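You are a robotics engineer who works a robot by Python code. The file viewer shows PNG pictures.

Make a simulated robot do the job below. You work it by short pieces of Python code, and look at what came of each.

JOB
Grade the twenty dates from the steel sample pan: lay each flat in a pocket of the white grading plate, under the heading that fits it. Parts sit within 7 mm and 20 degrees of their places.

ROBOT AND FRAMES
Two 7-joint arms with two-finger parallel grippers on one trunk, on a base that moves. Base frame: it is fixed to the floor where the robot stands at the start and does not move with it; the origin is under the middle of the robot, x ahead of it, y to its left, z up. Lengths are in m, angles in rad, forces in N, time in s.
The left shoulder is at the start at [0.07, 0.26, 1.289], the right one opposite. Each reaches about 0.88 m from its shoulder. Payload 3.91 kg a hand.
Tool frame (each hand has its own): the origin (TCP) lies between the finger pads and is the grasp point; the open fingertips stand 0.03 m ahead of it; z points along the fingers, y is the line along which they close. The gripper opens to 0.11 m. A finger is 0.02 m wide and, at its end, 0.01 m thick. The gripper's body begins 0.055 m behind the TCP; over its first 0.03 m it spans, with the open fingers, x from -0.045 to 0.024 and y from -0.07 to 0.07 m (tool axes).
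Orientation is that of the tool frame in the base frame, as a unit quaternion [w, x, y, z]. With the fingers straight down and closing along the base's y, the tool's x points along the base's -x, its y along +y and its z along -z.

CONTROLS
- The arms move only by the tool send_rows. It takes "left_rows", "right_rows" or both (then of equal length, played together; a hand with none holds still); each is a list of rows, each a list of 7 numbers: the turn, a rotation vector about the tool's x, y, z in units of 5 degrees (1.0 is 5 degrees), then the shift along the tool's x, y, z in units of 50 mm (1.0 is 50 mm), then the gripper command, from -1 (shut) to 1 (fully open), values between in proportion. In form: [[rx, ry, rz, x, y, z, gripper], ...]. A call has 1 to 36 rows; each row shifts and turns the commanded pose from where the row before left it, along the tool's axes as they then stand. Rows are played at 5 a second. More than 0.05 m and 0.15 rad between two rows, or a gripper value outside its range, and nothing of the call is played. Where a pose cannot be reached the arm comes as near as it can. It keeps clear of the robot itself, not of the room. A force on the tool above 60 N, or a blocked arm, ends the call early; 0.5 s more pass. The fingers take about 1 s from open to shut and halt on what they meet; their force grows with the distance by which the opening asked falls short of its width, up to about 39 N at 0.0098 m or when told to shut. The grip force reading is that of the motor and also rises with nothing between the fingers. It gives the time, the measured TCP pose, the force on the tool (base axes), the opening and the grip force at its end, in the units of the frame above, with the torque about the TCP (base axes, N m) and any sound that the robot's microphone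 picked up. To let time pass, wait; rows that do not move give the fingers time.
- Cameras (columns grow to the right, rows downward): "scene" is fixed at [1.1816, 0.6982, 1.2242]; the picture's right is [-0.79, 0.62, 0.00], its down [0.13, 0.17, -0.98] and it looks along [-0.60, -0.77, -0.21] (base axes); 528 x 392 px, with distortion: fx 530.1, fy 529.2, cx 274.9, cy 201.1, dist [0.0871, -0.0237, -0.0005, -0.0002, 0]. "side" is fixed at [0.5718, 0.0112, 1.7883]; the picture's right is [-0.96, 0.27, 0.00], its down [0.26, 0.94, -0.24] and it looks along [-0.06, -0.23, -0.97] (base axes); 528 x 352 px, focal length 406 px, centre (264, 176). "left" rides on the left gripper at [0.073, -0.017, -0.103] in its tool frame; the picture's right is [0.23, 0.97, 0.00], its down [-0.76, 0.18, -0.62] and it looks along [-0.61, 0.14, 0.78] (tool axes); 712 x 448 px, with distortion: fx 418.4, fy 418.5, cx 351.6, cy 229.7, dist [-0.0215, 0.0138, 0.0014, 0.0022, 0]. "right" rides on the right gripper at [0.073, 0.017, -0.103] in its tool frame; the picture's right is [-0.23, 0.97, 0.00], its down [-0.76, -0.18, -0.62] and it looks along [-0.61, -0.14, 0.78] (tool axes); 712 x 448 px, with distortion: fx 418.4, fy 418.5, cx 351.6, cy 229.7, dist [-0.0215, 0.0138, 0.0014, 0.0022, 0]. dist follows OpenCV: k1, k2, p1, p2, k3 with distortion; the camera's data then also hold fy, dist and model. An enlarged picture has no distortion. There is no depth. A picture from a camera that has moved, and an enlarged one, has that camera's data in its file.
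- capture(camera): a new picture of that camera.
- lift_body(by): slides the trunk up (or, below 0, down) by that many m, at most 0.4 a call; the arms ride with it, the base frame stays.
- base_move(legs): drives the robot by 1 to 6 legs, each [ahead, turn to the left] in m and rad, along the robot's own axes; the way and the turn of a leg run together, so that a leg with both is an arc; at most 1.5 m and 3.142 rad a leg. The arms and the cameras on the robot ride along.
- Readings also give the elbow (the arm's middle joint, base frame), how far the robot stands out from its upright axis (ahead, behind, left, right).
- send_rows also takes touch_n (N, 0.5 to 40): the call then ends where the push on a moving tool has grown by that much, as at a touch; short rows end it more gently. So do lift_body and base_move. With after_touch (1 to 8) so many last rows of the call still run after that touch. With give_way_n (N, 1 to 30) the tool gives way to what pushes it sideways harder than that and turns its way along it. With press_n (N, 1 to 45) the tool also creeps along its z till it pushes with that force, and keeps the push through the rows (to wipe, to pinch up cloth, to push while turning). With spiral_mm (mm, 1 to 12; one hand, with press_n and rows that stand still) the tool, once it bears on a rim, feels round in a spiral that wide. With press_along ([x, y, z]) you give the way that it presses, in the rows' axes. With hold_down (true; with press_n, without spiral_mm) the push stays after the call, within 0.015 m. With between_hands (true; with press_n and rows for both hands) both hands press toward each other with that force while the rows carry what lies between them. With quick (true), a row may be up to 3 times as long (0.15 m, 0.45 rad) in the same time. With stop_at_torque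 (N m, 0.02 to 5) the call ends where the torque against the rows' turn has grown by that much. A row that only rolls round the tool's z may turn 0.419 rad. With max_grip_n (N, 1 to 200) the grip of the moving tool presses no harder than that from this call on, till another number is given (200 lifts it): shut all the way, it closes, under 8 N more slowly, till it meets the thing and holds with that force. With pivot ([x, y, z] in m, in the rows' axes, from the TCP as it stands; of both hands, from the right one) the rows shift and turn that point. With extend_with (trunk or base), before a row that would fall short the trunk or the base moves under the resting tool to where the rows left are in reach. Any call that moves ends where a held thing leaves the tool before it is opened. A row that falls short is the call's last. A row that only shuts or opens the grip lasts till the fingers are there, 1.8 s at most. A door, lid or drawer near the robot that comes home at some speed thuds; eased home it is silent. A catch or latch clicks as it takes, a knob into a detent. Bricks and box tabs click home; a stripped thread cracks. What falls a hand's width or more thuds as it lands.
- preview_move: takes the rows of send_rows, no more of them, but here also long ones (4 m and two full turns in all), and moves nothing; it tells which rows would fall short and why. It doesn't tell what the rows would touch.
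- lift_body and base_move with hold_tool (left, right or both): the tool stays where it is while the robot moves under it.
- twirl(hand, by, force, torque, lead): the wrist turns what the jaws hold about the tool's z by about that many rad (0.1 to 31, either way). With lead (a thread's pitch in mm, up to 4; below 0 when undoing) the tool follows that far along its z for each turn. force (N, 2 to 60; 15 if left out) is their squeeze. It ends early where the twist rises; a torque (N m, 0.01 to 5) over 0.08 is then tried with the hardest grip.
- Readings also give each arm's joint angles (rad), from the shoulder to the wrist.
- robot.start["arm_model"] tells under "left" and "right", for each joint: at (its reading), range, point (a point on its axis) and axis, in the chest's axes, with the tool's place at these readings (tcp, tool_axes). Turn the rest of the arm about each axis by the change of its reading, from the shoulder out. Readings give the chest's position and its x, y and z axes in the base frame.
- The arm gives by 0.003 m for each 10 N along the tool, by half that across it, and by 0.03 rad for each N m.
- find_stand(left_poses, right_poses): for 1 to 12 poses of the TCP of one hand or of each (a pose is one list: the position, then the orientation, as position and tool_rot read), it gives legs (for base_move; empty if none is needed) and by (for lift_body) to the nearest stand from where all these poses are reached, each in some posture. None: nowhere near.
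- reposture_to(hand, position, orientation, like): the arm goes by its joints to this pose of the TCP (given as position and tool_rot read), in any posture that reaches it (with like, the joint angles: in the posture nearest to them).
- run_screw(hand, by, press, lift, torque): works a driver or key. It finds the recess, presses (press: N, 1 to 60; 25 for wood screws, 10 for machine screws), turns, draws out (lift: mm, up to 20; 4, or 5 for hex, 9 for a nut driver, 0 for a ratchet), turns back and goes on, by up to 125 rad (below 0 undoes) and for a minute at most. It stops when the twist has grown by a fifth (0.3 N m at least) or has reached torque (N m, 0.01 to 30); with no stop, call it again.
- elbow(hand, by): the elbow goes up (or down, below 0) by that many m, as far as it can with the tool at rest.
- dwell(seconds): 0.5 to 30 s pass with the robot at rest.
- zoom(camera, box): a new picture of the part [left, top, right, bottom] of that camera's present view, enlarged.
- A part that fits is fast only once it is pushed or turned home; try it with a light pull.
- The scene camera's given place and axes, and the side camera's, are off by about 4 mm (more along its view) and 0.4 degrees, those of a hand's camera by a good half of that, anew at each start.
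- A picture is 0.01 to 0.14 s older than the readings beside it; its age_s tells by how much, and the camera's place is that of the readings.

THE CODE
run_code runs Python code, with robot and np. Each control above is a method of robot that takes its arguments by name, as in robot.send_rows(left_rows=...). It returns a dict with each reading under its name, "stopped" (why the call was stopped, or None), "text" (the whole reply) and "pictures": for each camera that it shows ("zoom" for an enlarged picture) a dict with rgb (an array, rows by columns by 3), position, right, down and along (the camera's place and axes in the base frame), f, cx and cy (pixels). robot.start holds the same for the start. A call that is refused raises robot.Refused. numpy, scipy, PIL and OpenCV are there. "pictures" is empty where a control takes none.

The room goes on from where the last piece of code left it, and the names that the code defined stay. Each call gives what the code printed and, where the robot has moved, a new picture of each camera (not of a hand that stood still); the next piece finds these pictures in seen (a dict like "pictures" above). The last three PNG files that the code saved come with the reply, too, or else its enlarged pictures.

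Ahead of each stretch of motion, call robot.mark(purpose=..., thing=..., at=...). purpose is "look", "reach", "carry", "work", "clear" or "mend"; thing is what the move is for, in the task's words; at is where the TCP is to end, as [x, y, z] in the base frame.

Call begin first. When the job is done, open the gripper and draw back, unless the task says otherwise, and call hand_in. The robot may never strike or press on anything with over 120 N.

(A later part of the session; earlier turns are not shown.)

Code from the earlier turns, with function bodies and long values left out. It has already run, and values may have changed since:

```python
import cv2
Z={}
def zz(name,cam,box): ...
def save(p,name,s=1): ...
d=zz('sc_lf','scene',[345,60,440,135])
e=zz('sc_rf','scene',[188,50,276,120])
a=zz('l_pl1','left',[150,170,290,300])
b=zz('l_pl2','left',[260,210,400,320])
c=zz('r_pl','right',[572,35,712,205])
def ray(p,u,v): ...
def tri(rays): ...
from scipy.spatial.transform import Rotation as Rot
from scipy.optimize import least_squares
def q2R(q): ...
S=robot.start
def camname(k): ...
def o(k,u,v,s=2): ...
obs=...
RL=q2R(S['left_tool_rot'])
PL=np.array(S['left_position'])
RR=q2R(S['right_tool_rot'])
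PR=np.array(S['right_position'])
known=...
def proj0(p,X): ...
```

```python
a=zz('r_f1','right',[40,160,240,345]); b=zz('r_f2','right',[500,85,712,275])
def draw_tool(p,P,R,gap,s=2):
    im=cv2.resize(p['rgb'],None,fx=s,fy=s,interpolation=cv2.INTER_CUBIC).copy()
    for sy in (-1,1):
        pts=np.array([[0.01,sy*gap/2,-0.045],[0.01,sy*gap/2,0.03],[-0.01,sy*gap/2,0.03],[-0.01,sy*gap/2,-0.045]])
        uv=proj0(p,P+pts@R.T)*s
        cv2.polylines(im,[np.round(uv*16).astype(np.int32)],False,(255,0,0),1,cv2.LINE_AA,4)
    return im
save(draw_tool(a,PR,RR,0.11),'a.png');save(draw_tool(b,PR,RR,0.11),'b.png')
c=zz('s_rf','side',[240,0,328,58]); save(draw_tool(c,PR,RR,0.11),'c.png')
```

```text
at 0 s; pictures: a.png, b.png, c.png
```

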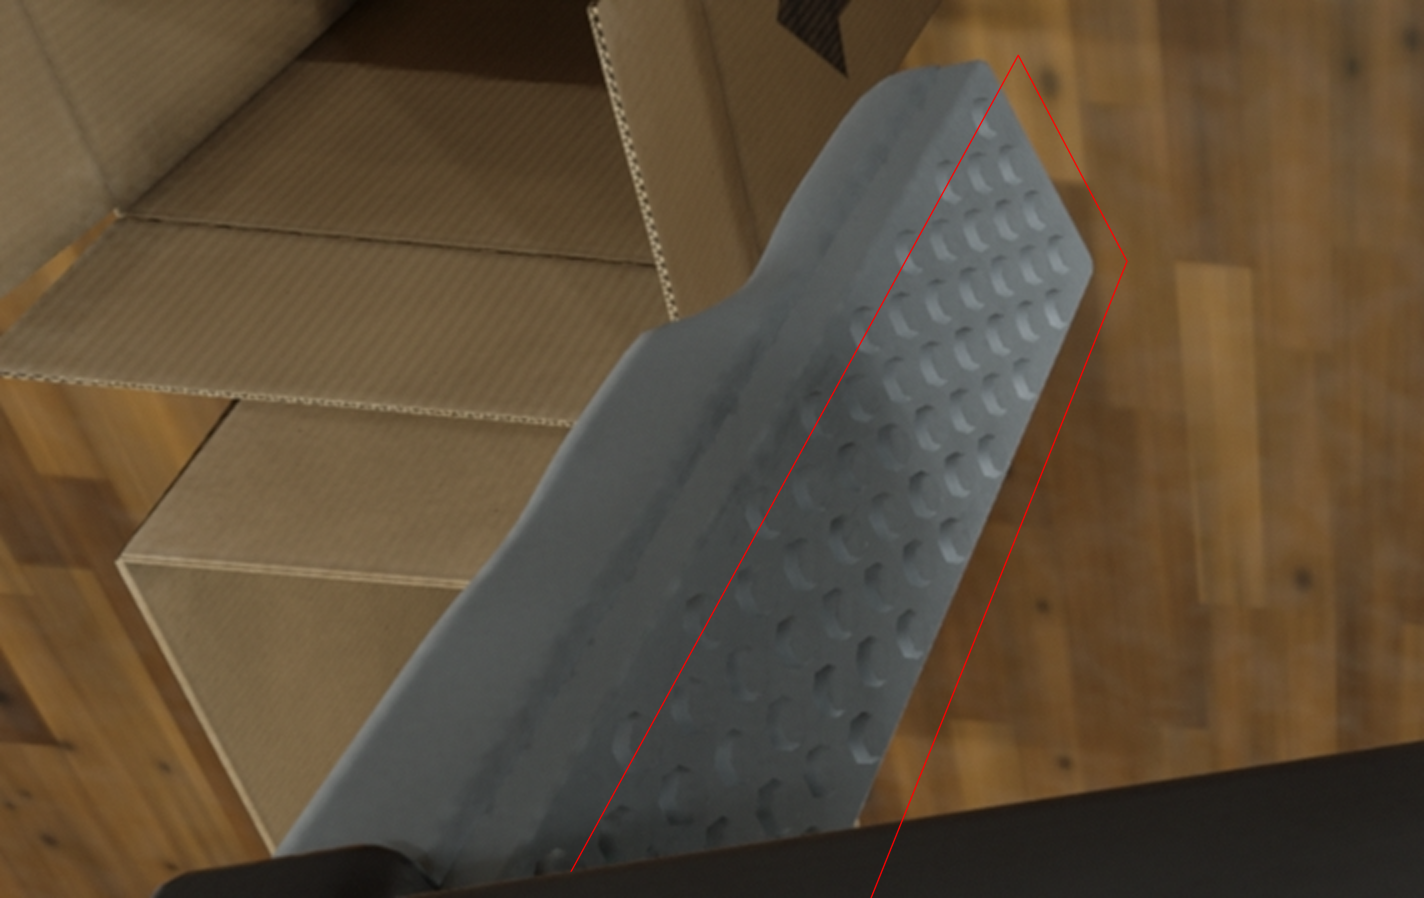

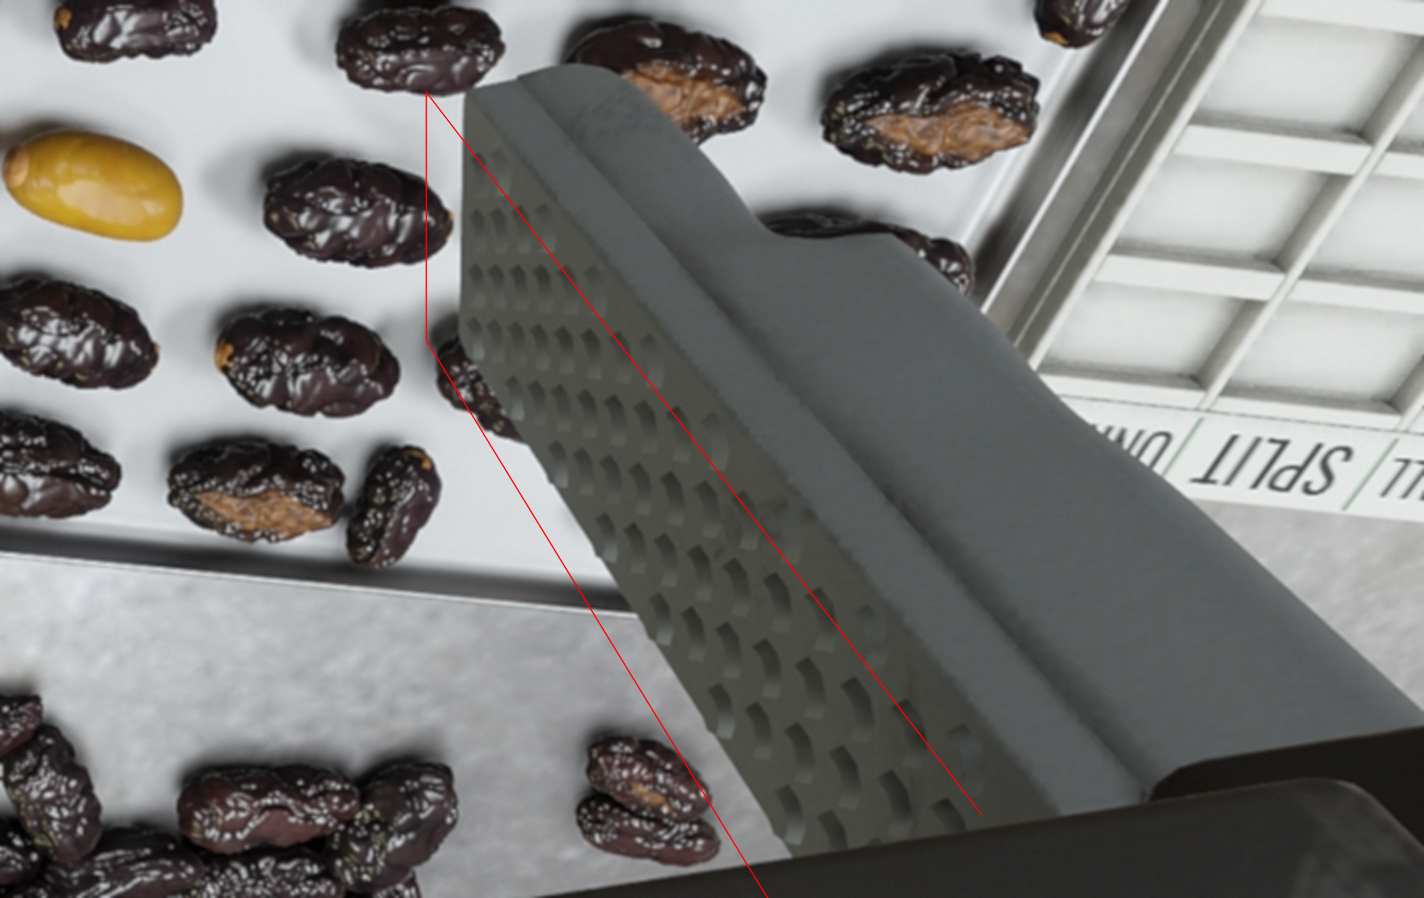

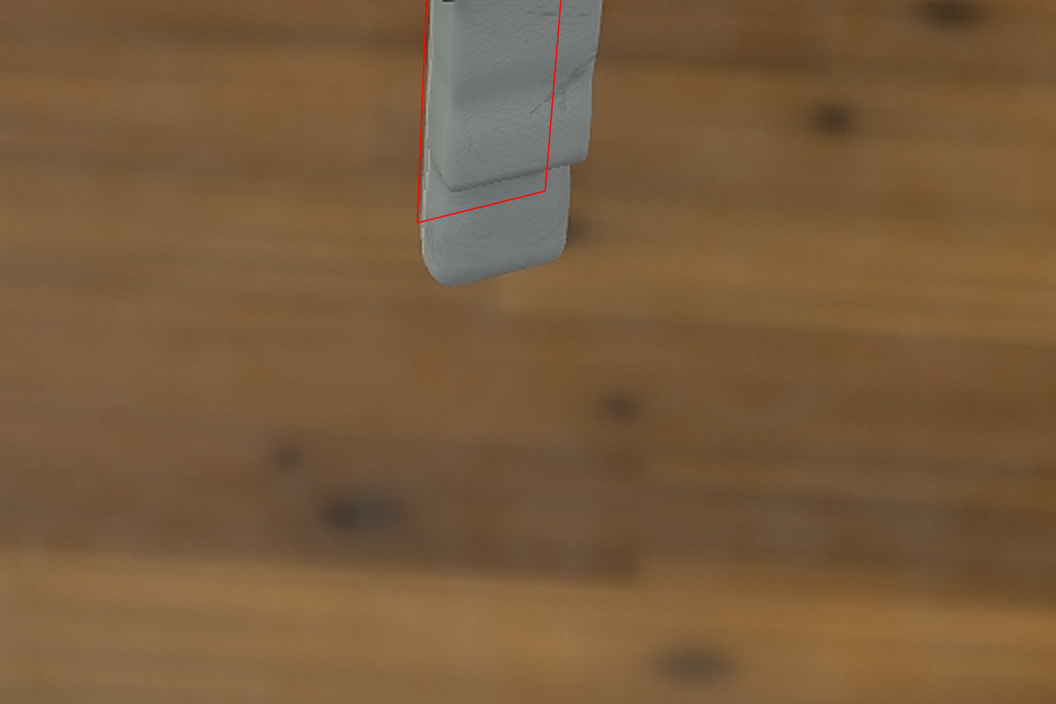

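```python
known2=known+[(PR+RR@np.array([0.01,-0.055,0.03]),o('r_f1',987,60)),(PR+RR@np.array([-0.01,-0.055,0.03]),o('r_f1',1095,268)),
(PR+RR@np.array([0.01,0.055,0.03]),o('r_f2',464,90)),(PR+RR@np.array([-0.01,0.055,0.03]),o('r_f2',460,342))]
lines=[(PR+RR@np.array([-0.01,-0.055,0.03]),PR+RR@np.array([-0.01,-0.055,-0.04]),o('r_f1',855,825)),
(PR+RR@np.array([-0.01,0.055,0.03]),PR+RR@np.array([-0.01,0.055,-0.04]),o('r_f2',792,856)),
(PR+RR@np.array([0.01,0.055,0.03]),PR+RR@np.array([0.01,0.055,-0.04]),o('r_f2',1060,812))]
cams=['side','scene','left','right']
def corr(p,c):
    M=np.stack([p['right'],p['down'],p['along']],1); U,_,Vt=np.linalg.svd(M); M=U@Vt
    M2=M@Rot.from_rotvec(c[:3]).as_matrix()
    q=dict(p); q['position']=p['position']+M@c[3:6]; q['right'],q['down'],q['along']=M2.T; return q
names=list(obs); top=[n for n in names if not n.startswith('s')]
X0=np.array([tri([ray(Z[k],u,v) for k,u,v in obs[n]])[0] for n in names])
def res(x):
    C={c:x[6*i:6*i+6] for i,c in enumerate(cams)}; zt=x[24]; X=x[25:].reshape(-1,3); r=[]
    P={k:corr(Z[k],C[camname(k)]) for k in Z}
    for c in cams:
        s=1 if c in('side','scene') else 0.65
        r+=list(C[c]/(np.array([.005,.005,.005,.003,.003,.008])*s))
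    def e(k,Xp,u,v,sig):
        p=P[k]; d=np.linalg.norm(Xp-p['position']); return list((proj0(p,Xp)-[u,v])*d/p['f']/sig)
    for n,Xp in zip(names,X):
        for k,u,v in obs[n]: r+=e(k,Xp,u,v,.0007 if n.startswith('stem') else .0003)
        if n in top: r.append((Xp[2]-zt)/.0001)
    for Xp,(k,u,v) in known2: r+=e(k,Xp,u,v,.0002 if k[0]=='r' else .0012)
    for A,B,(k,u,v) in lines:
        a,b=proj0(P[k],A),proj0(P[k],B); t=(b-a)/np.linalg.norm(b-a); w=np.array([u,v])-a; r.append((t[0]*w[1]-t[1]*w[0])*0.11/P[k]['f']/.0003)
    return np.array(r)
sol=least_squares(res,np.r_[np.zeros(24),0.867,X0.ravel()],x_scale=0.001)
CC={c:sol.x[6*i:6*i+6] for i,c in enumerate(cams)}; ZT=sol.x[24]; XP=dict(zip(names,sol.x[25:].reshape(-1,3)))
print(sol.cost,len(sol.fun),CC,ZT); print(XP)
A,B,C_,D=[XP[n] for n in 'ABCD']
print(np.linalg.norm(A-B),np.linalg.norm(C_-D),np.linalg.norm(A-C_),np.linalg.norm(B-D))
u=(C_-A+D-B);u[2]=0;u/=np.linalg.norm(u); print(u,np.degrees(np.arctan2(u[1],u[0])))
def PC(k): return corr(Z[k],CC[camname(k)])
def hit(p,u,v,z):
    o_,d=ray(p,u,v); return o_+d*(z-o_[2])/d[2]
def height(p,u,v,xy):
    o_,d=ray(p,u,v); t=((np.array(xy[:2])-o_[:2])@d[:2])/(d[:2]@d[:2]); return (o_+t*d)[2]
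for (uu,vv),X in [((417,1020),C_),((419,1054),C_),((1526,867),D),((1526,902),D)]: print(height(PC('sc_pl'),uu/3,vv/3,X))
```

```text
42.22060278408018 135 {'side': array([ 0.0026,  0.001 , -0.002 , -0.0004, -0.0021,  0.0021]), 'scene': array([-0.0063, -0.0036, -0.0072,  0.001 , -0.0021, -0.0028]), 'left': array([ 0.0038, -0.0008, -0.0003, -0.    , -0.0012,  0.0002]), 'right': array([ 0.0063, -0.    , -0.0039,  0.0002, -0.0004,  0.0067])} 0.8613866466064738
{'A': array([ 0.6748, -0.2066,  0.8614]), 'B': array([ 0.5331, -0.157 ,  0.8613]), 'C': array([0.7581, 0.0272, 0.8613]), 'D': array([0.6161, 0.0769, 0.8614]), 'g1a': array([ 0.6897, -0.1603,  0.8614]), 'g1b': array([ 0.6703, -0.1535,  0.8614]), 'g2a': array([ 0.7064, -0.1124,  0.8614]), 'g2b': array([ 0.6873, -0.1062,  0.8614]), 'g0b': array([ 0.6549, -0.1974,  0.8614]), 'g0a': array([ 0.6742, -0.204 ,  0.8614]), 'stemY4': array([ 0.6458, -0.229 ,  0.8653]), 'stemY2': array([ 0.4987, -0.346 ,  0.8675]), 'stemY1': array([ 0.5406, -0.4238,  0.867 ]), 'spot': array([0.6808, 0.0668, 0.8503])}
0.15010745427892055 0.15042242612201742 0.24816442334491973 0.24820430120209555
[0.3352 0.9422 0.    ] 70.4170084303051
0.854681503201804
0.8500546717696169
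0.8550435934497223
0.850058900750338
at 0 s; pictures: none, as the robot has not moved
```

```python
U=u.copy(); V=np.array([U[1],-U[0],0]); O=B.copy(); O[2]=0
def W(a,b,z): return O+V*a/1000+U*b/1000+np.array([0,0,z])
def T(X): d=np.asarray(X)-O; return np.array([d@V*1000,d@U*1000,d[2]])
def rect(p,a0,a1,b0,b1,z,s=6):
    # columns: a falling (as the side camera), rows: b rising
    aa=a1-np.arange(int((a1-a0)*s))/s; bb=b0+np.arange(int((b1-b0)*s))/s
    AA,BB=np.meshgrid(aa,bb); X=O+AA[...,None]*V/1000+BB[...,None]*U/1000+[0,0,z]
    uv=(proj0(p,X)-0.25).astype(np.float32)
    return cv2.remap(p['rgb'],uv[...,0],uv[...,1],cv2.INTER_CUBIC)
def grid(im,a0,a1,b0,b1,s=6,st=10):
    im=im.copy(); ov=im.copy()
    for a in range(int(np.ceil(a0/st))*st,int(a1)+1,st):
        x=int((a1-a)*s); cv2.line(ov,(x,0),(x,im.shape[0]),(0,120,255),1)
    for b in range(int(np.ceil(b0/st))*st,int(b1)+1,st):
        y=int((b-b0)*s); cv2.line(ov,(0,y),(im.shape[1],y),(0,120,255),1)
    im=cv2.addWeighted(im,.65,ov,.35,0)
    for a in range(int(np.ceil(a0/st))*st,int(a1)+1,st): cv2.putText(im,str(a),(int((a1-a)*s)+2,12),0,.42,(255,0,0),1,cv2.LINE_AA)
    for b in range(int(np.ceil(b0/st))*st,int(b1)+1,st): cv2.putText(im,str(b),(2,int((b-b0)*s)-2),0,.42,(255,0,0),1,cv2.LINE_AA)
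    return im
def merge(ims):
    out=ims[0].copy()
    for im in ims[1:]:
        m=cv2.erode((im.sum(2)>0).astype(np.uint8),np.ones((9,9),np.uint8))>0; out[m]=im[m]
    return out
pl=merge([rect(PC(k),-45,160,-10,256,ZT,5) for k in('s_pl1','s_pl2')]); save(grid(pl,-45,160,-10,256,5),'a.png')
pan=merge([rect(PC(k),-30,200,-250,-5,0.863,6) for k in('s_pan1','s_pan2')]); save(grid(pan,-30,200,-250,-5,6),'b.png')
```

```text
at 0 s; pictures: a.png, b.png
```

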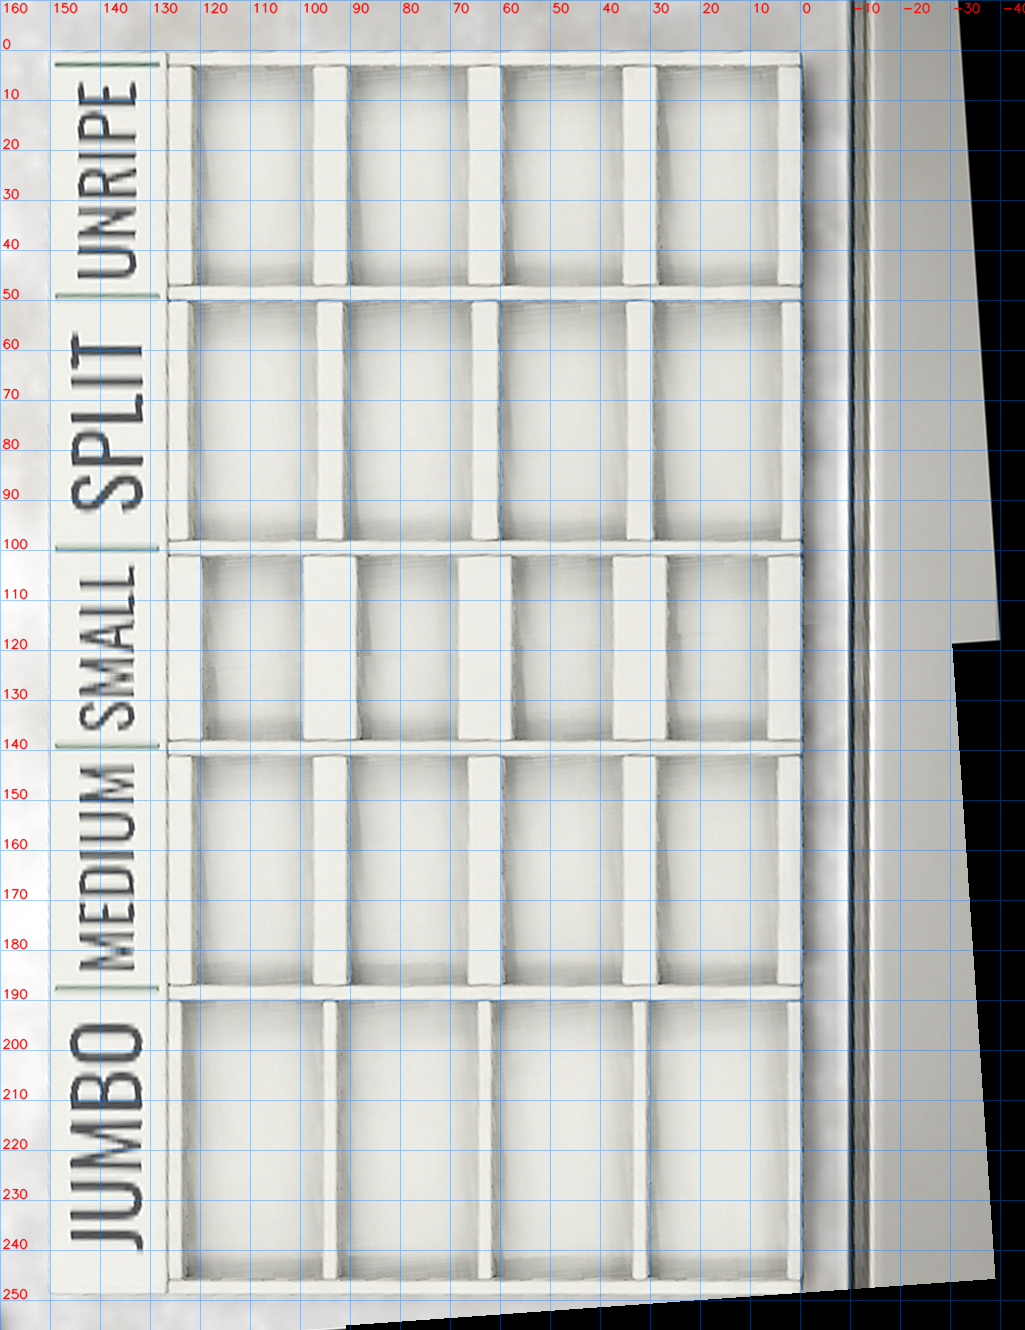

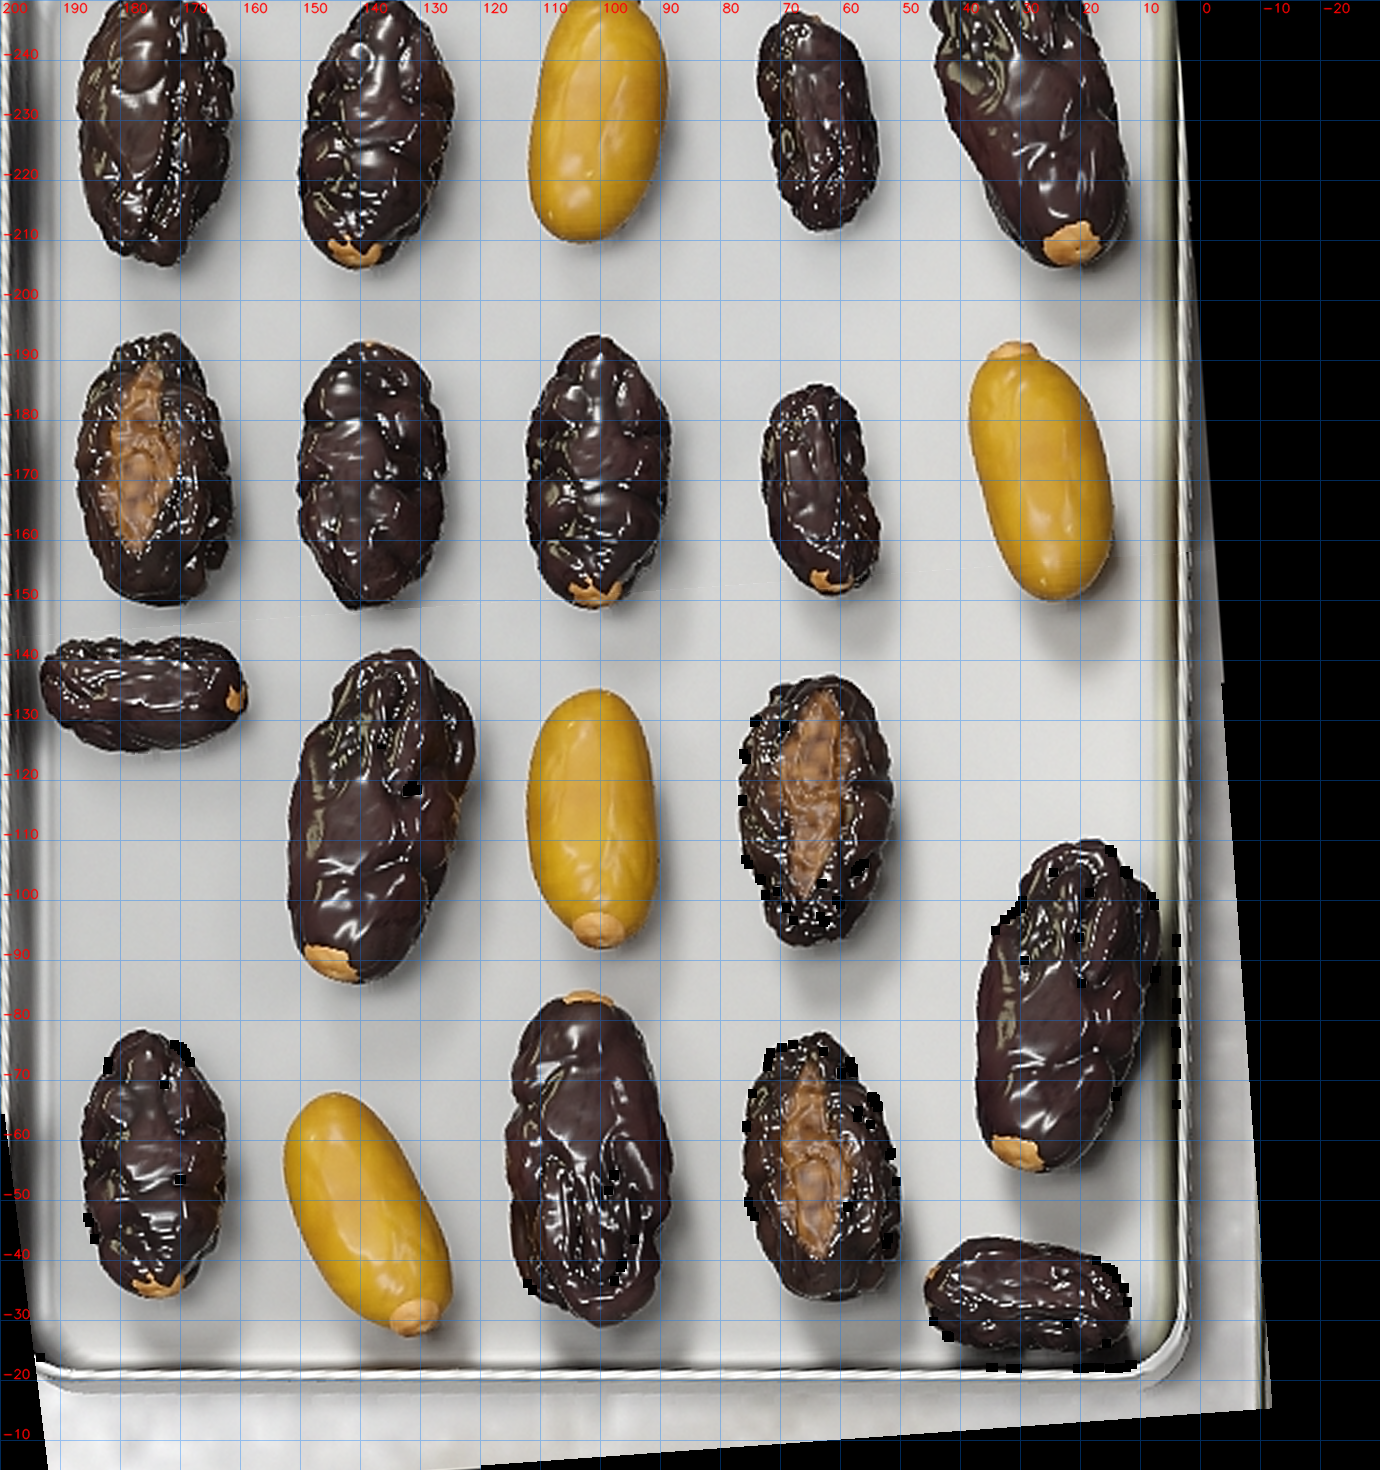

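```python
def rectm(ps,a0,a1,b0,b1,z,s=6):
    out=None
    for p in ps:
        im=rect(p,a0,a1,b0,b1,z,s); q=dict(p); q['rgb']=np.full_like(p['rgb'],255); m=cv2.erode(rect(q,a0,a1,b0,b1,z,s)[...,0],np.ones((7,7),np.uint8))>250
        if out is None: out=im
        else: out[m]=im[m]
    return out
for i,bx in enumerate([[172,80,272,146],[172,128,272,194]]): zz('s_panw%d'%i,'side',bx)
ext=(-25,210,-275,-10)
pan=rectm([PC(k) for k in('s_panw0','s_panw1','s_pan1','s_pan2')],*ext,0.863,5)
from scipy import ndimage as ndi
def segment(im,ext,s,amin=5,amax=196,bmin=-262,bmax=-23):
    a0,a1,b0,b1=ext; f=cv2.GaussianBlur(im,(0,0),1).astype(int)
    m=(f.max(2)<105)|((f[...,0]-f[...,2])>45)
    aa=a1-np.arange(im.shape[1])/s; bb=b0+np.arange(im.shape[0])/s
    m&=((aa>amin)&(aa<amax))[None]&((bb>bmin)&(bb<bmax))[:,None]
    m=cv2.morphologyEx(m.astype(np.uint8),cv2.MORPH_CLOSE,cv2.getStructuringElement(2,(7,7)))
    holes,n=ndi.label(m==0)
    for i,sz in enumerate(ndi.sum(m==0,holes,range(1,n+1))):
        if sz<120*s*s: m[holes==i+1]=1
    m=cv2.morphologyEx(m,cv2.MORPH_OPEN,cv2.getStructuringElement(2,(9*s+(9*s+1)%2,)*2))
    L,n=ndi.label(m); out=[]
    for i in range(1,n+1):
        r,c=np.nonzero(L==i)
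        if len(r)<250*s*s: continue
        P=np.c_[aa[c],bb[r]]; mu=P.mean(0); w,v=np.linalg.eigh(np.cov(P.T)); ax=v[:,1]*np.sign(v[1,1]); nx=np.array([ax[1],-ax[0]])
        l=(P-mu)@ax; t=(P-mu)@nx
        out.append(dict(c=mu,ang=np.degrees(np.arctan2(-ax[0],ax[1])),L=np.ptp(l),Wd=np.ptp(t),box=mu+ax*(l.max()+l.min())/2+nx*(t.max()+t.min())/2,mask=L==i,P=P))
    return out
ds=segment(pan,ext,5); vis=grid(pan,*ext,5)
for i,d in enumerate(ds):
    print(i,d['c'].round(1),d['box'].round(1),round(d['ang'],1),round(d['L'],1),round(d['Wd'],1))
    cs,_=cv2.findContours(d['mask'].astype(np.uint8),0,1); cv2.drawContours(vis,cs,-1,(0,255,0),1)
    cv2.putText(vis,str(i),(int((ext[1]-d['c'][0])*5)-10,int((d['c'][1]-ext[2])*5)),0,.9,(0,255,255),2)
save(vis,'a.png')
save(zz('sc_cor','scene',[215,210,285,262]),'b.png',2); save(zz('s_cor','side',[225,72,300,122]),'c.png',2)
```

```text
0 [  27.9 -233.3] [  28.3 -232.8] 18.2 60.8 27.5
1 [ 100.5 -230.8] [  99.9 -231.3] -7.5 43.8 22.6
2 [ 174.  -228.9] [ 173.9 -228.8] 0.0 46.0 26.2
3 [ 137.3 -227. ] [ 136.7 -227.6] -8.3 45.3 25.4
4 [  63.6 -229.9] [  63.4 -229.9] 10.6 36.2 18.3
5 [ 173.9 -170.5] [ 174.1 -171.3] 6.1 45.0 26.4
6 [ 100.3 -170.6] [ 100.3 -171.3] -0.7 45.0 23.8
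7 [  26.3 -170.8] [  26.3 -171.2] 15.4 45.1 21.5
8 [ 137.9 -170.7] [ 137.9 -170.8] 0.9 44.5 24.8
9 [  63.4 -168. ] [  63.7 -168.1] 9.6 35.0 18.1
10 [ 176.6 -134.6] [ 177.4 -134.4] 88.6 36.9 19.2
11 [ 136.6 -113.5] [ 136.4 -113.9] -10.5 55.9 30.7
12 [  63.6 -114.6] [  63.6 -114.6] 2.2 45.1 26.2
13 [ 101.1 -113.6] [ 101.6 -113.5] 4.1 43.2 21.6
14 [ 21.6 -81.3] [ 20.8 -81.9] -9.9 56.0 32.9
15 [101.5 -55.7] [101.6 -56.4] 5.8 57.2 28.8
16 [174.2 -55.6] [173.7 -56. ] 2.1 44.3 25.2
17 [ 62.8 -53.8] [ 63.5 -54.4] 12.7 45.4 25.4
18 [139.1 -47.4] [139.4 -47. ] 25.8 43.4 21.5
19 [ 28.6 -32.9] [ 28.7 -32.6] 81.0 34.9 20.9
at 0 s; pictures: a.png, b.png, c.png
```

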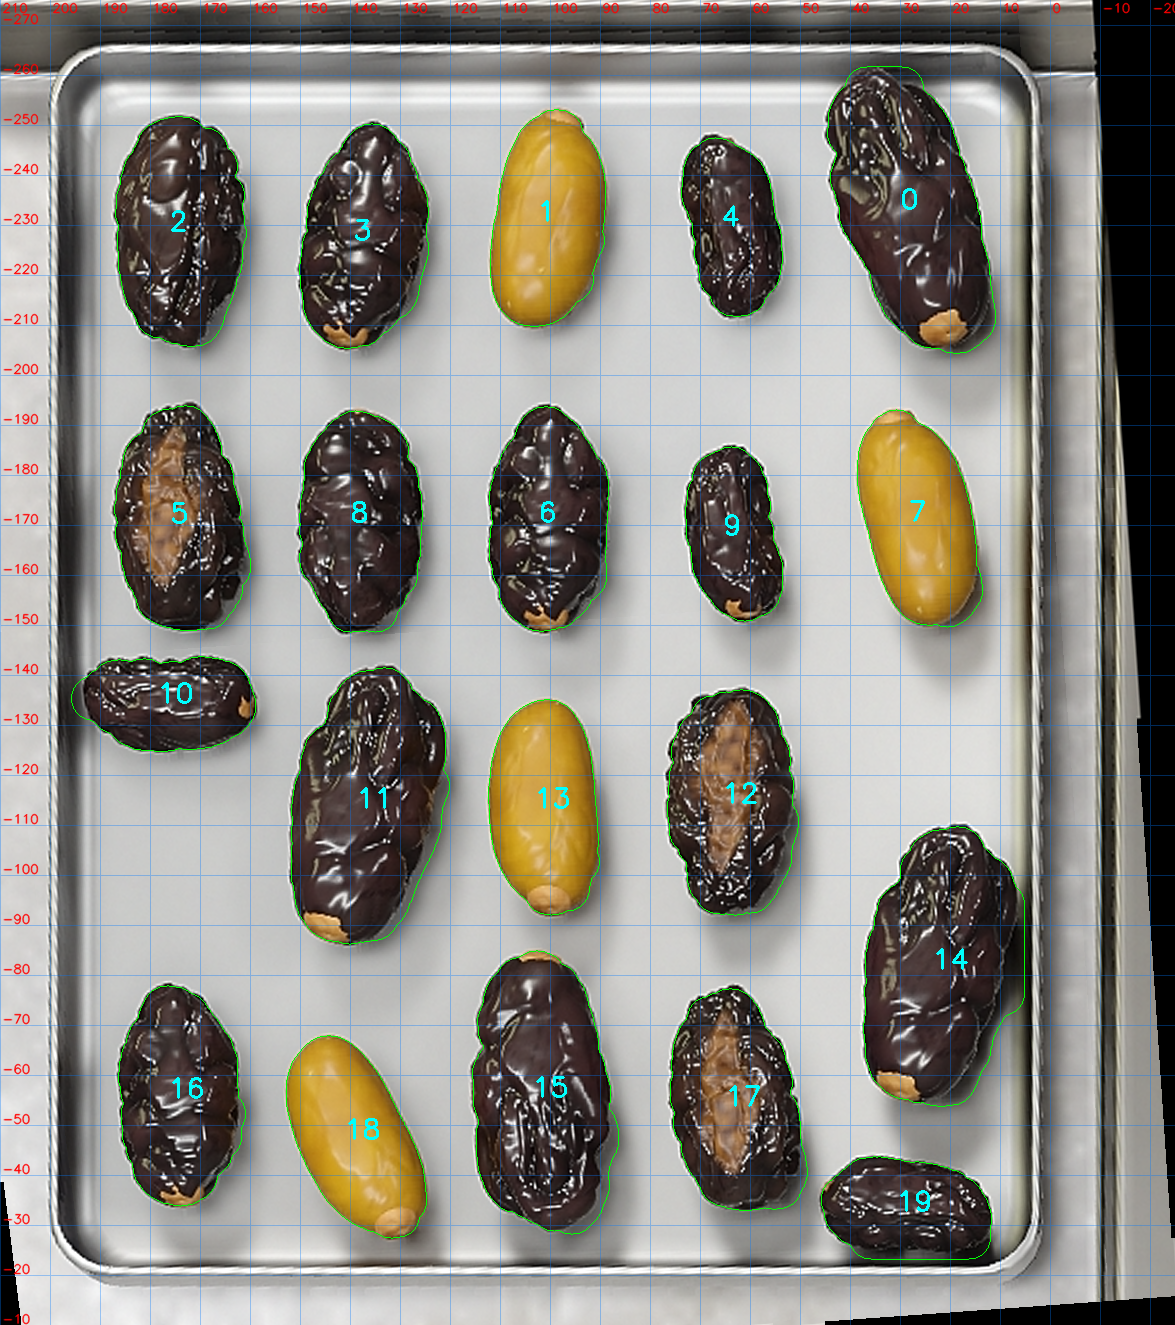

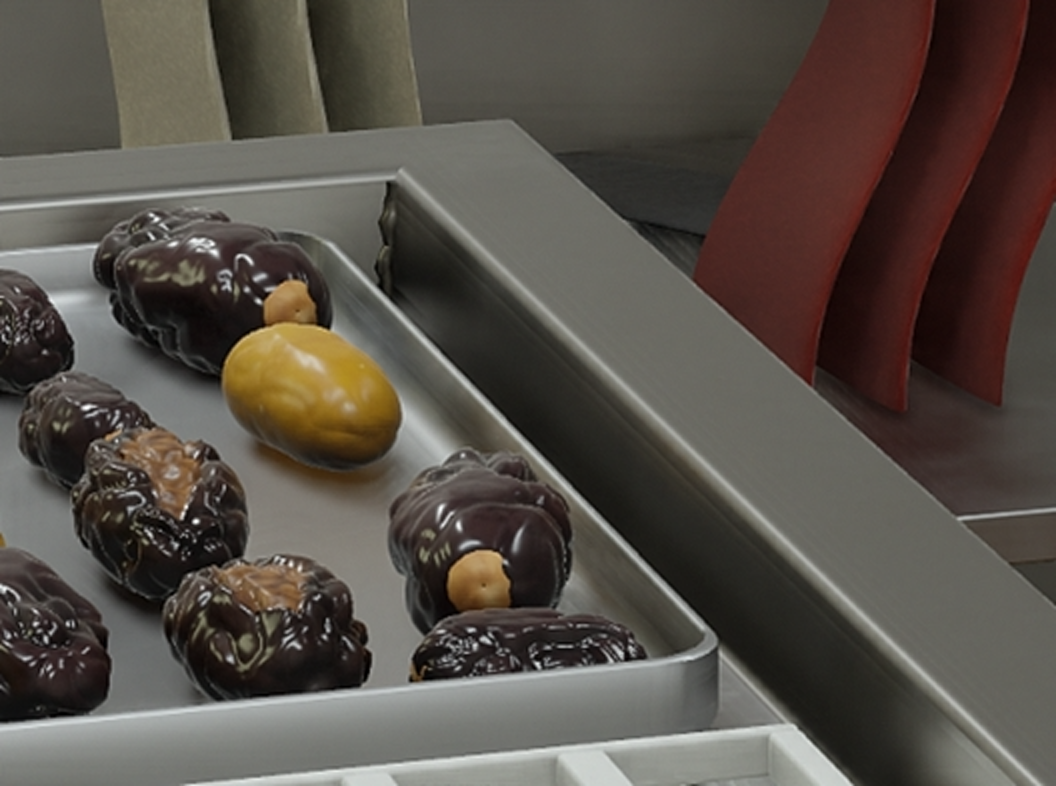

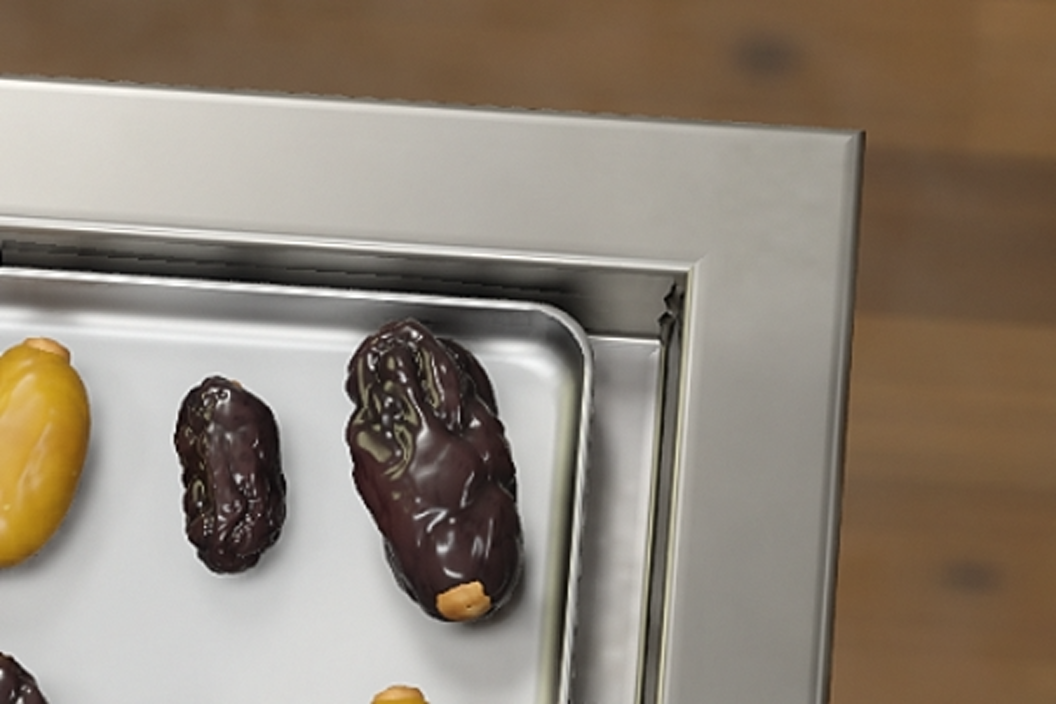

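```python
print('outer corner',T(tri([ray(PC('sc_cor'),511/2,120/2),ray(PC('s_cor'),860/2,131/2)])[0]))
print('inner corner',T(tri([ray(PC('sc_cor'),399/2,172/2),ray(PC('s_cor'),697/2,262/2)])[0]))
def plane_of(p,uv1,uv2):
    o_,d1=ray(p,*uv1);_,d2=ray(p,*uv2);n=np.cross(d1,d2);return o_,n/np.linalg.norm(n)
def isect(p,uv,pl):
    o_,d=ray(p,*uv);return o_+d*((pl[0]-o_)@pl[1])/(d@pl[1])
ps=PC('s_pan2')
pl=plane_of(ps,proj0(ps,W(30,-21.0,.863)),proj0(ps,W(170,-21.0,.863)))
for uv in [(5,722),(300,691),(640,660)]: print('pan rim, plate side',T(isect(PC('sc_cor'),np.array(uv)/2,pl)))
pl=plane_of(ps,proj0(ps,W(3,-50,.863)),proj0(ps,W(3,-220,.863)))
for uv in [(345,256),(690,612)]: print('pan rim near',T(isect(PC('sc_cor'),np.array(uv)/2,pl)))
for uv in [(400,58),(1200,166)]: print('pan rim near r',T(isect(PC('r_pan'),np.array(uv)/2,pl)))
# centres of yellow dates from three cameras
for a,b,s,r in [(26.5,-171.3,('sc_cor',312,396),('r_pan',627,203)),(100.3,-231,('sc_pan',434,262),('r_pan',283,487))]:
    X,e=tri([ray(ps,*proj0(ps,W(a,b,.863))),ray(PC(s[0]),s[1]/2,s[2]/2),ray(PC(r[0]),r[1]/2,r[2]/2)]);print('yellow',T(X),np.array(e)*1000)
for nm,a,b,r in [('J0',28,-232.5,(362,182)),('sm4',63.6,-229.9,(322,335)),('sm9',63.6,-168.2,(578,366)),('M6',100.3,-171.3,(521,511)),('M8',138,-171,(476,647)),('sp17',63.5,-54.6,(1039,421)),('sp2',174,-229,(228,739)),('sp5',174.3,-171.5,(430,763)),('J14',22,-82.3,(1022,234))]:
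    X,e=tri([ray(ps,*proj0(ps,W(a,b,.863))),ray(PC('r_pan'),r[0]/2,r[1]/2)]);print(nm,T(X),np.array(e)*1000)
for nm,a,b,k,uv in [('J14 top',22,-82,'sc_cor',(480,465)),('sp17 top',63.5,-54,'sc_cor',(270,560)),('sm19 top',28.6,-34,'sc_cor',(530,609)),('sm10 top',176,-134.6,'sc_pan',(170,375)),('sm10 bot',176,-134.6,'sc_pan',(170,452))]:
    print(nm,height(PC(k),uv[0]/2,uv[1]/2,W(a,b,0)))
tiles=[]
for i in [2,5,12,17,3,6,8,16]:
    d=ds[i];cx=(ext[1]-d['box'][0])*5;cy=(d['box'][1]-ext[2])*5
    M=cv2.getRotationMatrix2D((cx,cy),-d['ang'],2);M[:,2]+=np.array([160,260])-[cx,cy]
    t=cv2.warpAffine(pan,M,(320,520),flags=cv2.INTER_CUBIC); t=(255*(t/255)**.6).astype(np.uint8); cv2.putText(t,str(i),(5,30),0,1,(255,0,0),2);tiles.append(t)
save(np.vstack([np.hstack(tiles[:4]),np.hstack(tiles[4:])]),'a.png')
```

```text
outer corner [ -41.6329 -298.1879    0.8723]
inner corner [ -14.5491 -271.8064    0.8715]
pan rim, plate side [108.4223 -20.4704   0.8656]
pan rim, plate side [ 66.1977 -20.3953   0.8659]
pan rim, plate side [ 16.2659 -20.4631   0.8656]
pan rim near [   2.9332 -241.9822    0.8658]
pan rim near [  2.9403 -39.9451   0.8655]
pan rim near r [   2.9651 -229.0403    0.8644]
pan rim near r [  2.8276 -53.8411   0.8701]
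yellow [  26.3405 -170.8381    0.8634] [0.3201 0.2948 0.4927]
yellow [  99.9598 -230.2628    0.8636] [0.509  0.2921 0.3264]
J0 [  27.7158 -230.8702    0.8667] [0.0996 0.0996]
sm4 [  63.1715 -229.9069    0.8625] [0.4983 0.4983]
sm9 [  63.2931 -168.2939    0.8624] [0.3782 0.3782]
M6 [  99.5516 -170.5707    0.8643] [0.617 0.617]
M8 [ 137.1629 -170.0732    0.8648] [0.5773 0.5773]
sp17 [ 63.2188 -54.5452   0.8629] [0.2993 0.2993]
sp2 [ 172.708  -227.7352    0.8644] [1.1182 1.1182]
sp5 [ 173.6788 -170.9869    0.8636] [0.5387 0.5387]
J14 [ 21.832  -81.6643   0.8653] [0.0671 0.0671]
J14 top 0.8772484475765527
sp17 top 0.874757692075739
sm19 top 0.8702229621659021
sm10 top 0.869988404416426
sm10 bot 0.8521733069522204
at 0 s; pictures: a.png
```

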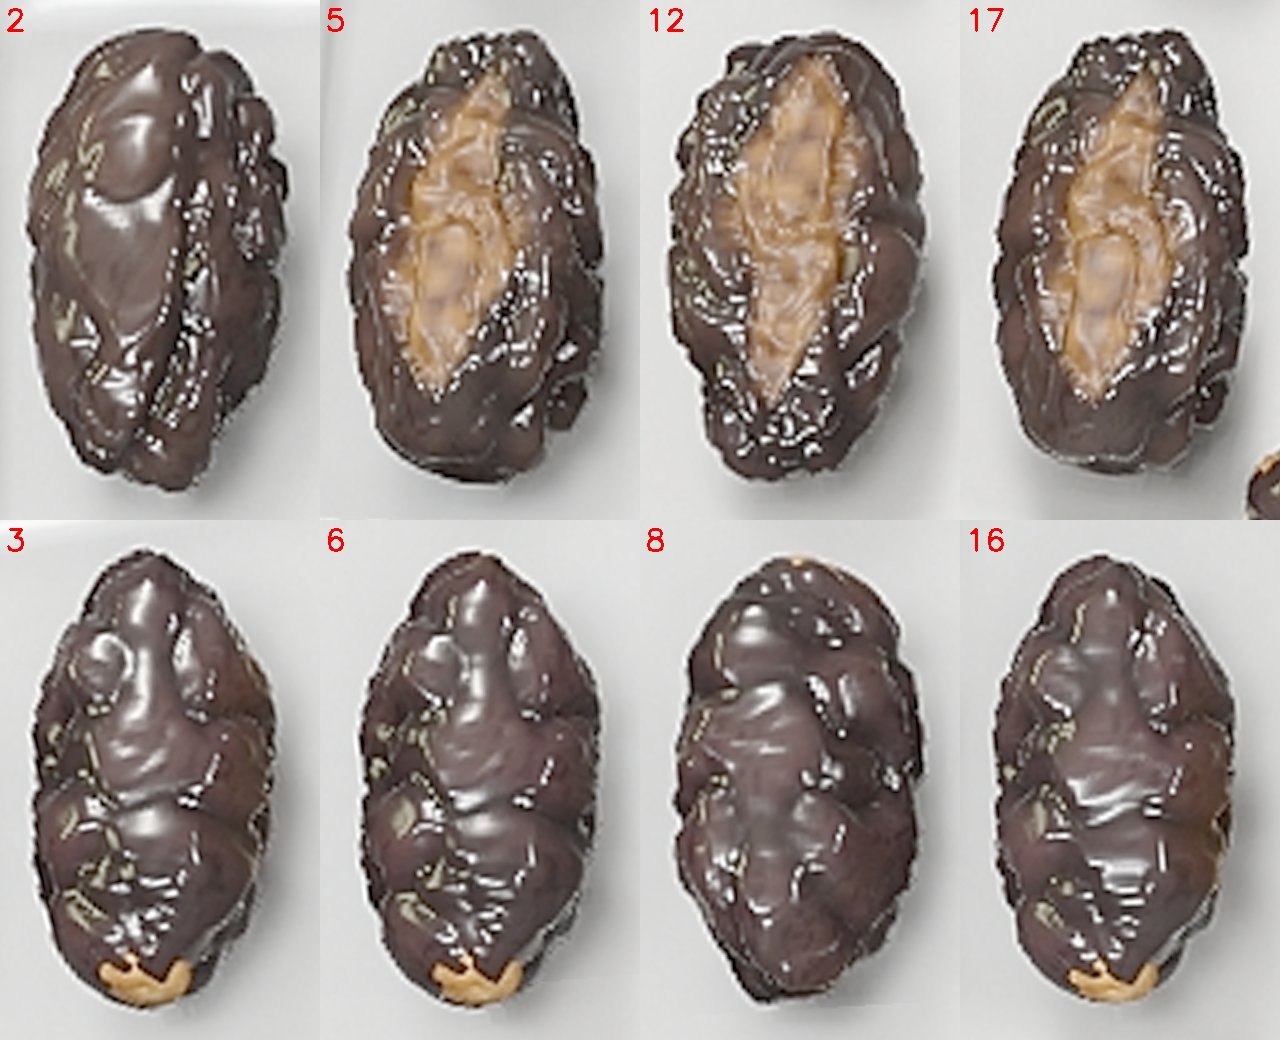

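```python
KIND={0:'J',11:'J',14:'J',15:'J',3:'M',6:'M',8:'M',16:'M',4:'S',9:'S',10:'S',19:'S',2:'P',5:'P',12:'P',17:'P',1:'Y',7:'Y',13:'Y',18:'Y'}
NAME=dict(J='jumbo',M='medium',S='small',P='split',Y='unripe')
DIM=dict(J=(54.5,27,25.5),M=(44,24,23.3),S=(34.5,18.2,18),P=(44.5,25.3,23),Y=(42.5,21.3,21.2))
ZP,ZF,ZW=852.0,854.9,861.4
def seg2(im,ext,s,thr=70,lim=(5.5,194.5,-261,-23.8)):
    a0,a1,b0,b1=ext; f=cv2.GaussianBlur(im,(0,0),1).astype(int)
    aa=a1-np.arange(im.shape[1])/s; bb=b0+np.arange(im.shape[0])/s
    m=((f.max(2)<110)&(f[...,0]-f[...,1]>3))|(f.max(2)<45)|((f[...,0]-f[...,2])>70)
    m&=((aa>lim[0])&(aa<lim[1]))[None]&((bb>lim[2])&(bb<lim[3]))[:,None]
    return m,aa,bb
m,aa,bb=seg2(pan,ext,5); vis=pan.copy(); DT={}
camS=PC('s_pan1')['position']
def shape(mm,aa,bb):
    r,c=np.nonzero(mm); P=np.c_[aa[c],bb[r]]; mu=P.mean(0); w,v=np.linalg.eigh(np.cov(P.T)); ax=v[:,1]*np.sign(v[1,1]); nx=np.array([ax[1],-ax[0]])
    l=(P-mu)@ax; t=(P-mu)@nx
    return mu+ax*(l.max()+l.min())/2+nx*(t.max()+t.min())/2,np.degrees(np.arctan2(-ax[0],ax[1])),np.ptp(l),np.ptp(t)
for i,d in enumerate(ds):
    mm=cv2.morphologyEx((m&d['mask']).astype(np.uint8),cv2.MORPH_CLOSE,cv2.getStructuringElement(2,(15,15))); mm=ndi.binary_fill_holes(mm).astype(np.uint8)
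    mm=cv2.morphologyEx(mm,cv2.MORPH_OPEN,cv2.getStructuringElement(2,(11,11)))
    h=cv2.convexHull(cv2.findNonZero(mm)); mm=cv2.fillConvexPoly(np.zeros_like(mm),h,1); cv2.polylines(vis,[h],True,(0,255,0),1)
    c,ang,L,Wd=shape(mm,aa,bb); k=KIND[i]; zc=(ZP+DIM[k][2]/2)/1000
    X=W(*c,0.863); X=camS+(X-camS)*(zc-camS[2])/(0.863-camS[2]); t=T(X)
    DT[i]=dict(k=k,c=np.array([t[0],t[1],zc*1000]),ang=ang); print(i,k,DT[i]['c'].round(1),round(ang,1),round(L,1),round(Wd,1))
save(vis,'a.png')
```

```text
0 J [  28.2 -232.   864.8] 18.1 59.9 27.6
1 Y [  99.9 -231.5  862.6] -7.1 43.6 22.5
2 P [ 174.3 -228.6  863.5] -2.2 46.0 25.6
3 M [ 137.1 -227.4  863.6] -9.7 45.5 24.4
4 S [  63.7 -230.8  861. ] 10.3 36.2 18.3
5 P [ 174.4 -171.3  863.5] 3.8 44.9 25.5
6 M [ 100.4 -171.   863.6] -2.3 45.1 24.0
7 Y [  26.2 -171.3  862.6] 15.8 44.9 21.4
8 M [ 137.9 -170.6  863.6] -0.3 44.0 24.4
9 S [  63.8 -168.8  861. ] 9.4 35.2 18.2
10 S [ 176.7 -135.   861. ] 88.7 34.7 19.2
11 J [ 136.6 -113.4  864.8] -11.7 56.0 29.8
12 P [  63.9 -114.6  863.5] -1.0 44.9 25.3
13 Y [ 101.6 -113.5  862.6] 4.7 43.1 21.4
14 J [ 21.1 -81.5 864.8] -10.9 56.0 32.2
15 J [101.6 -56.2 864.8] 3.7 56.1 27.8
16 M [174.1 -55.9 863.6] 1.4 44.1 24.3
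17 P [ 63.6 -55.  863.5] 9.4 44.3 25.2
18 Y [139.4 -47.  862.6] 26.2 43.3 21.2
19 S [ 28.8 -33.5 861. ] 81.1 34.8 20.2
at 0 s; pictures: a.png
```

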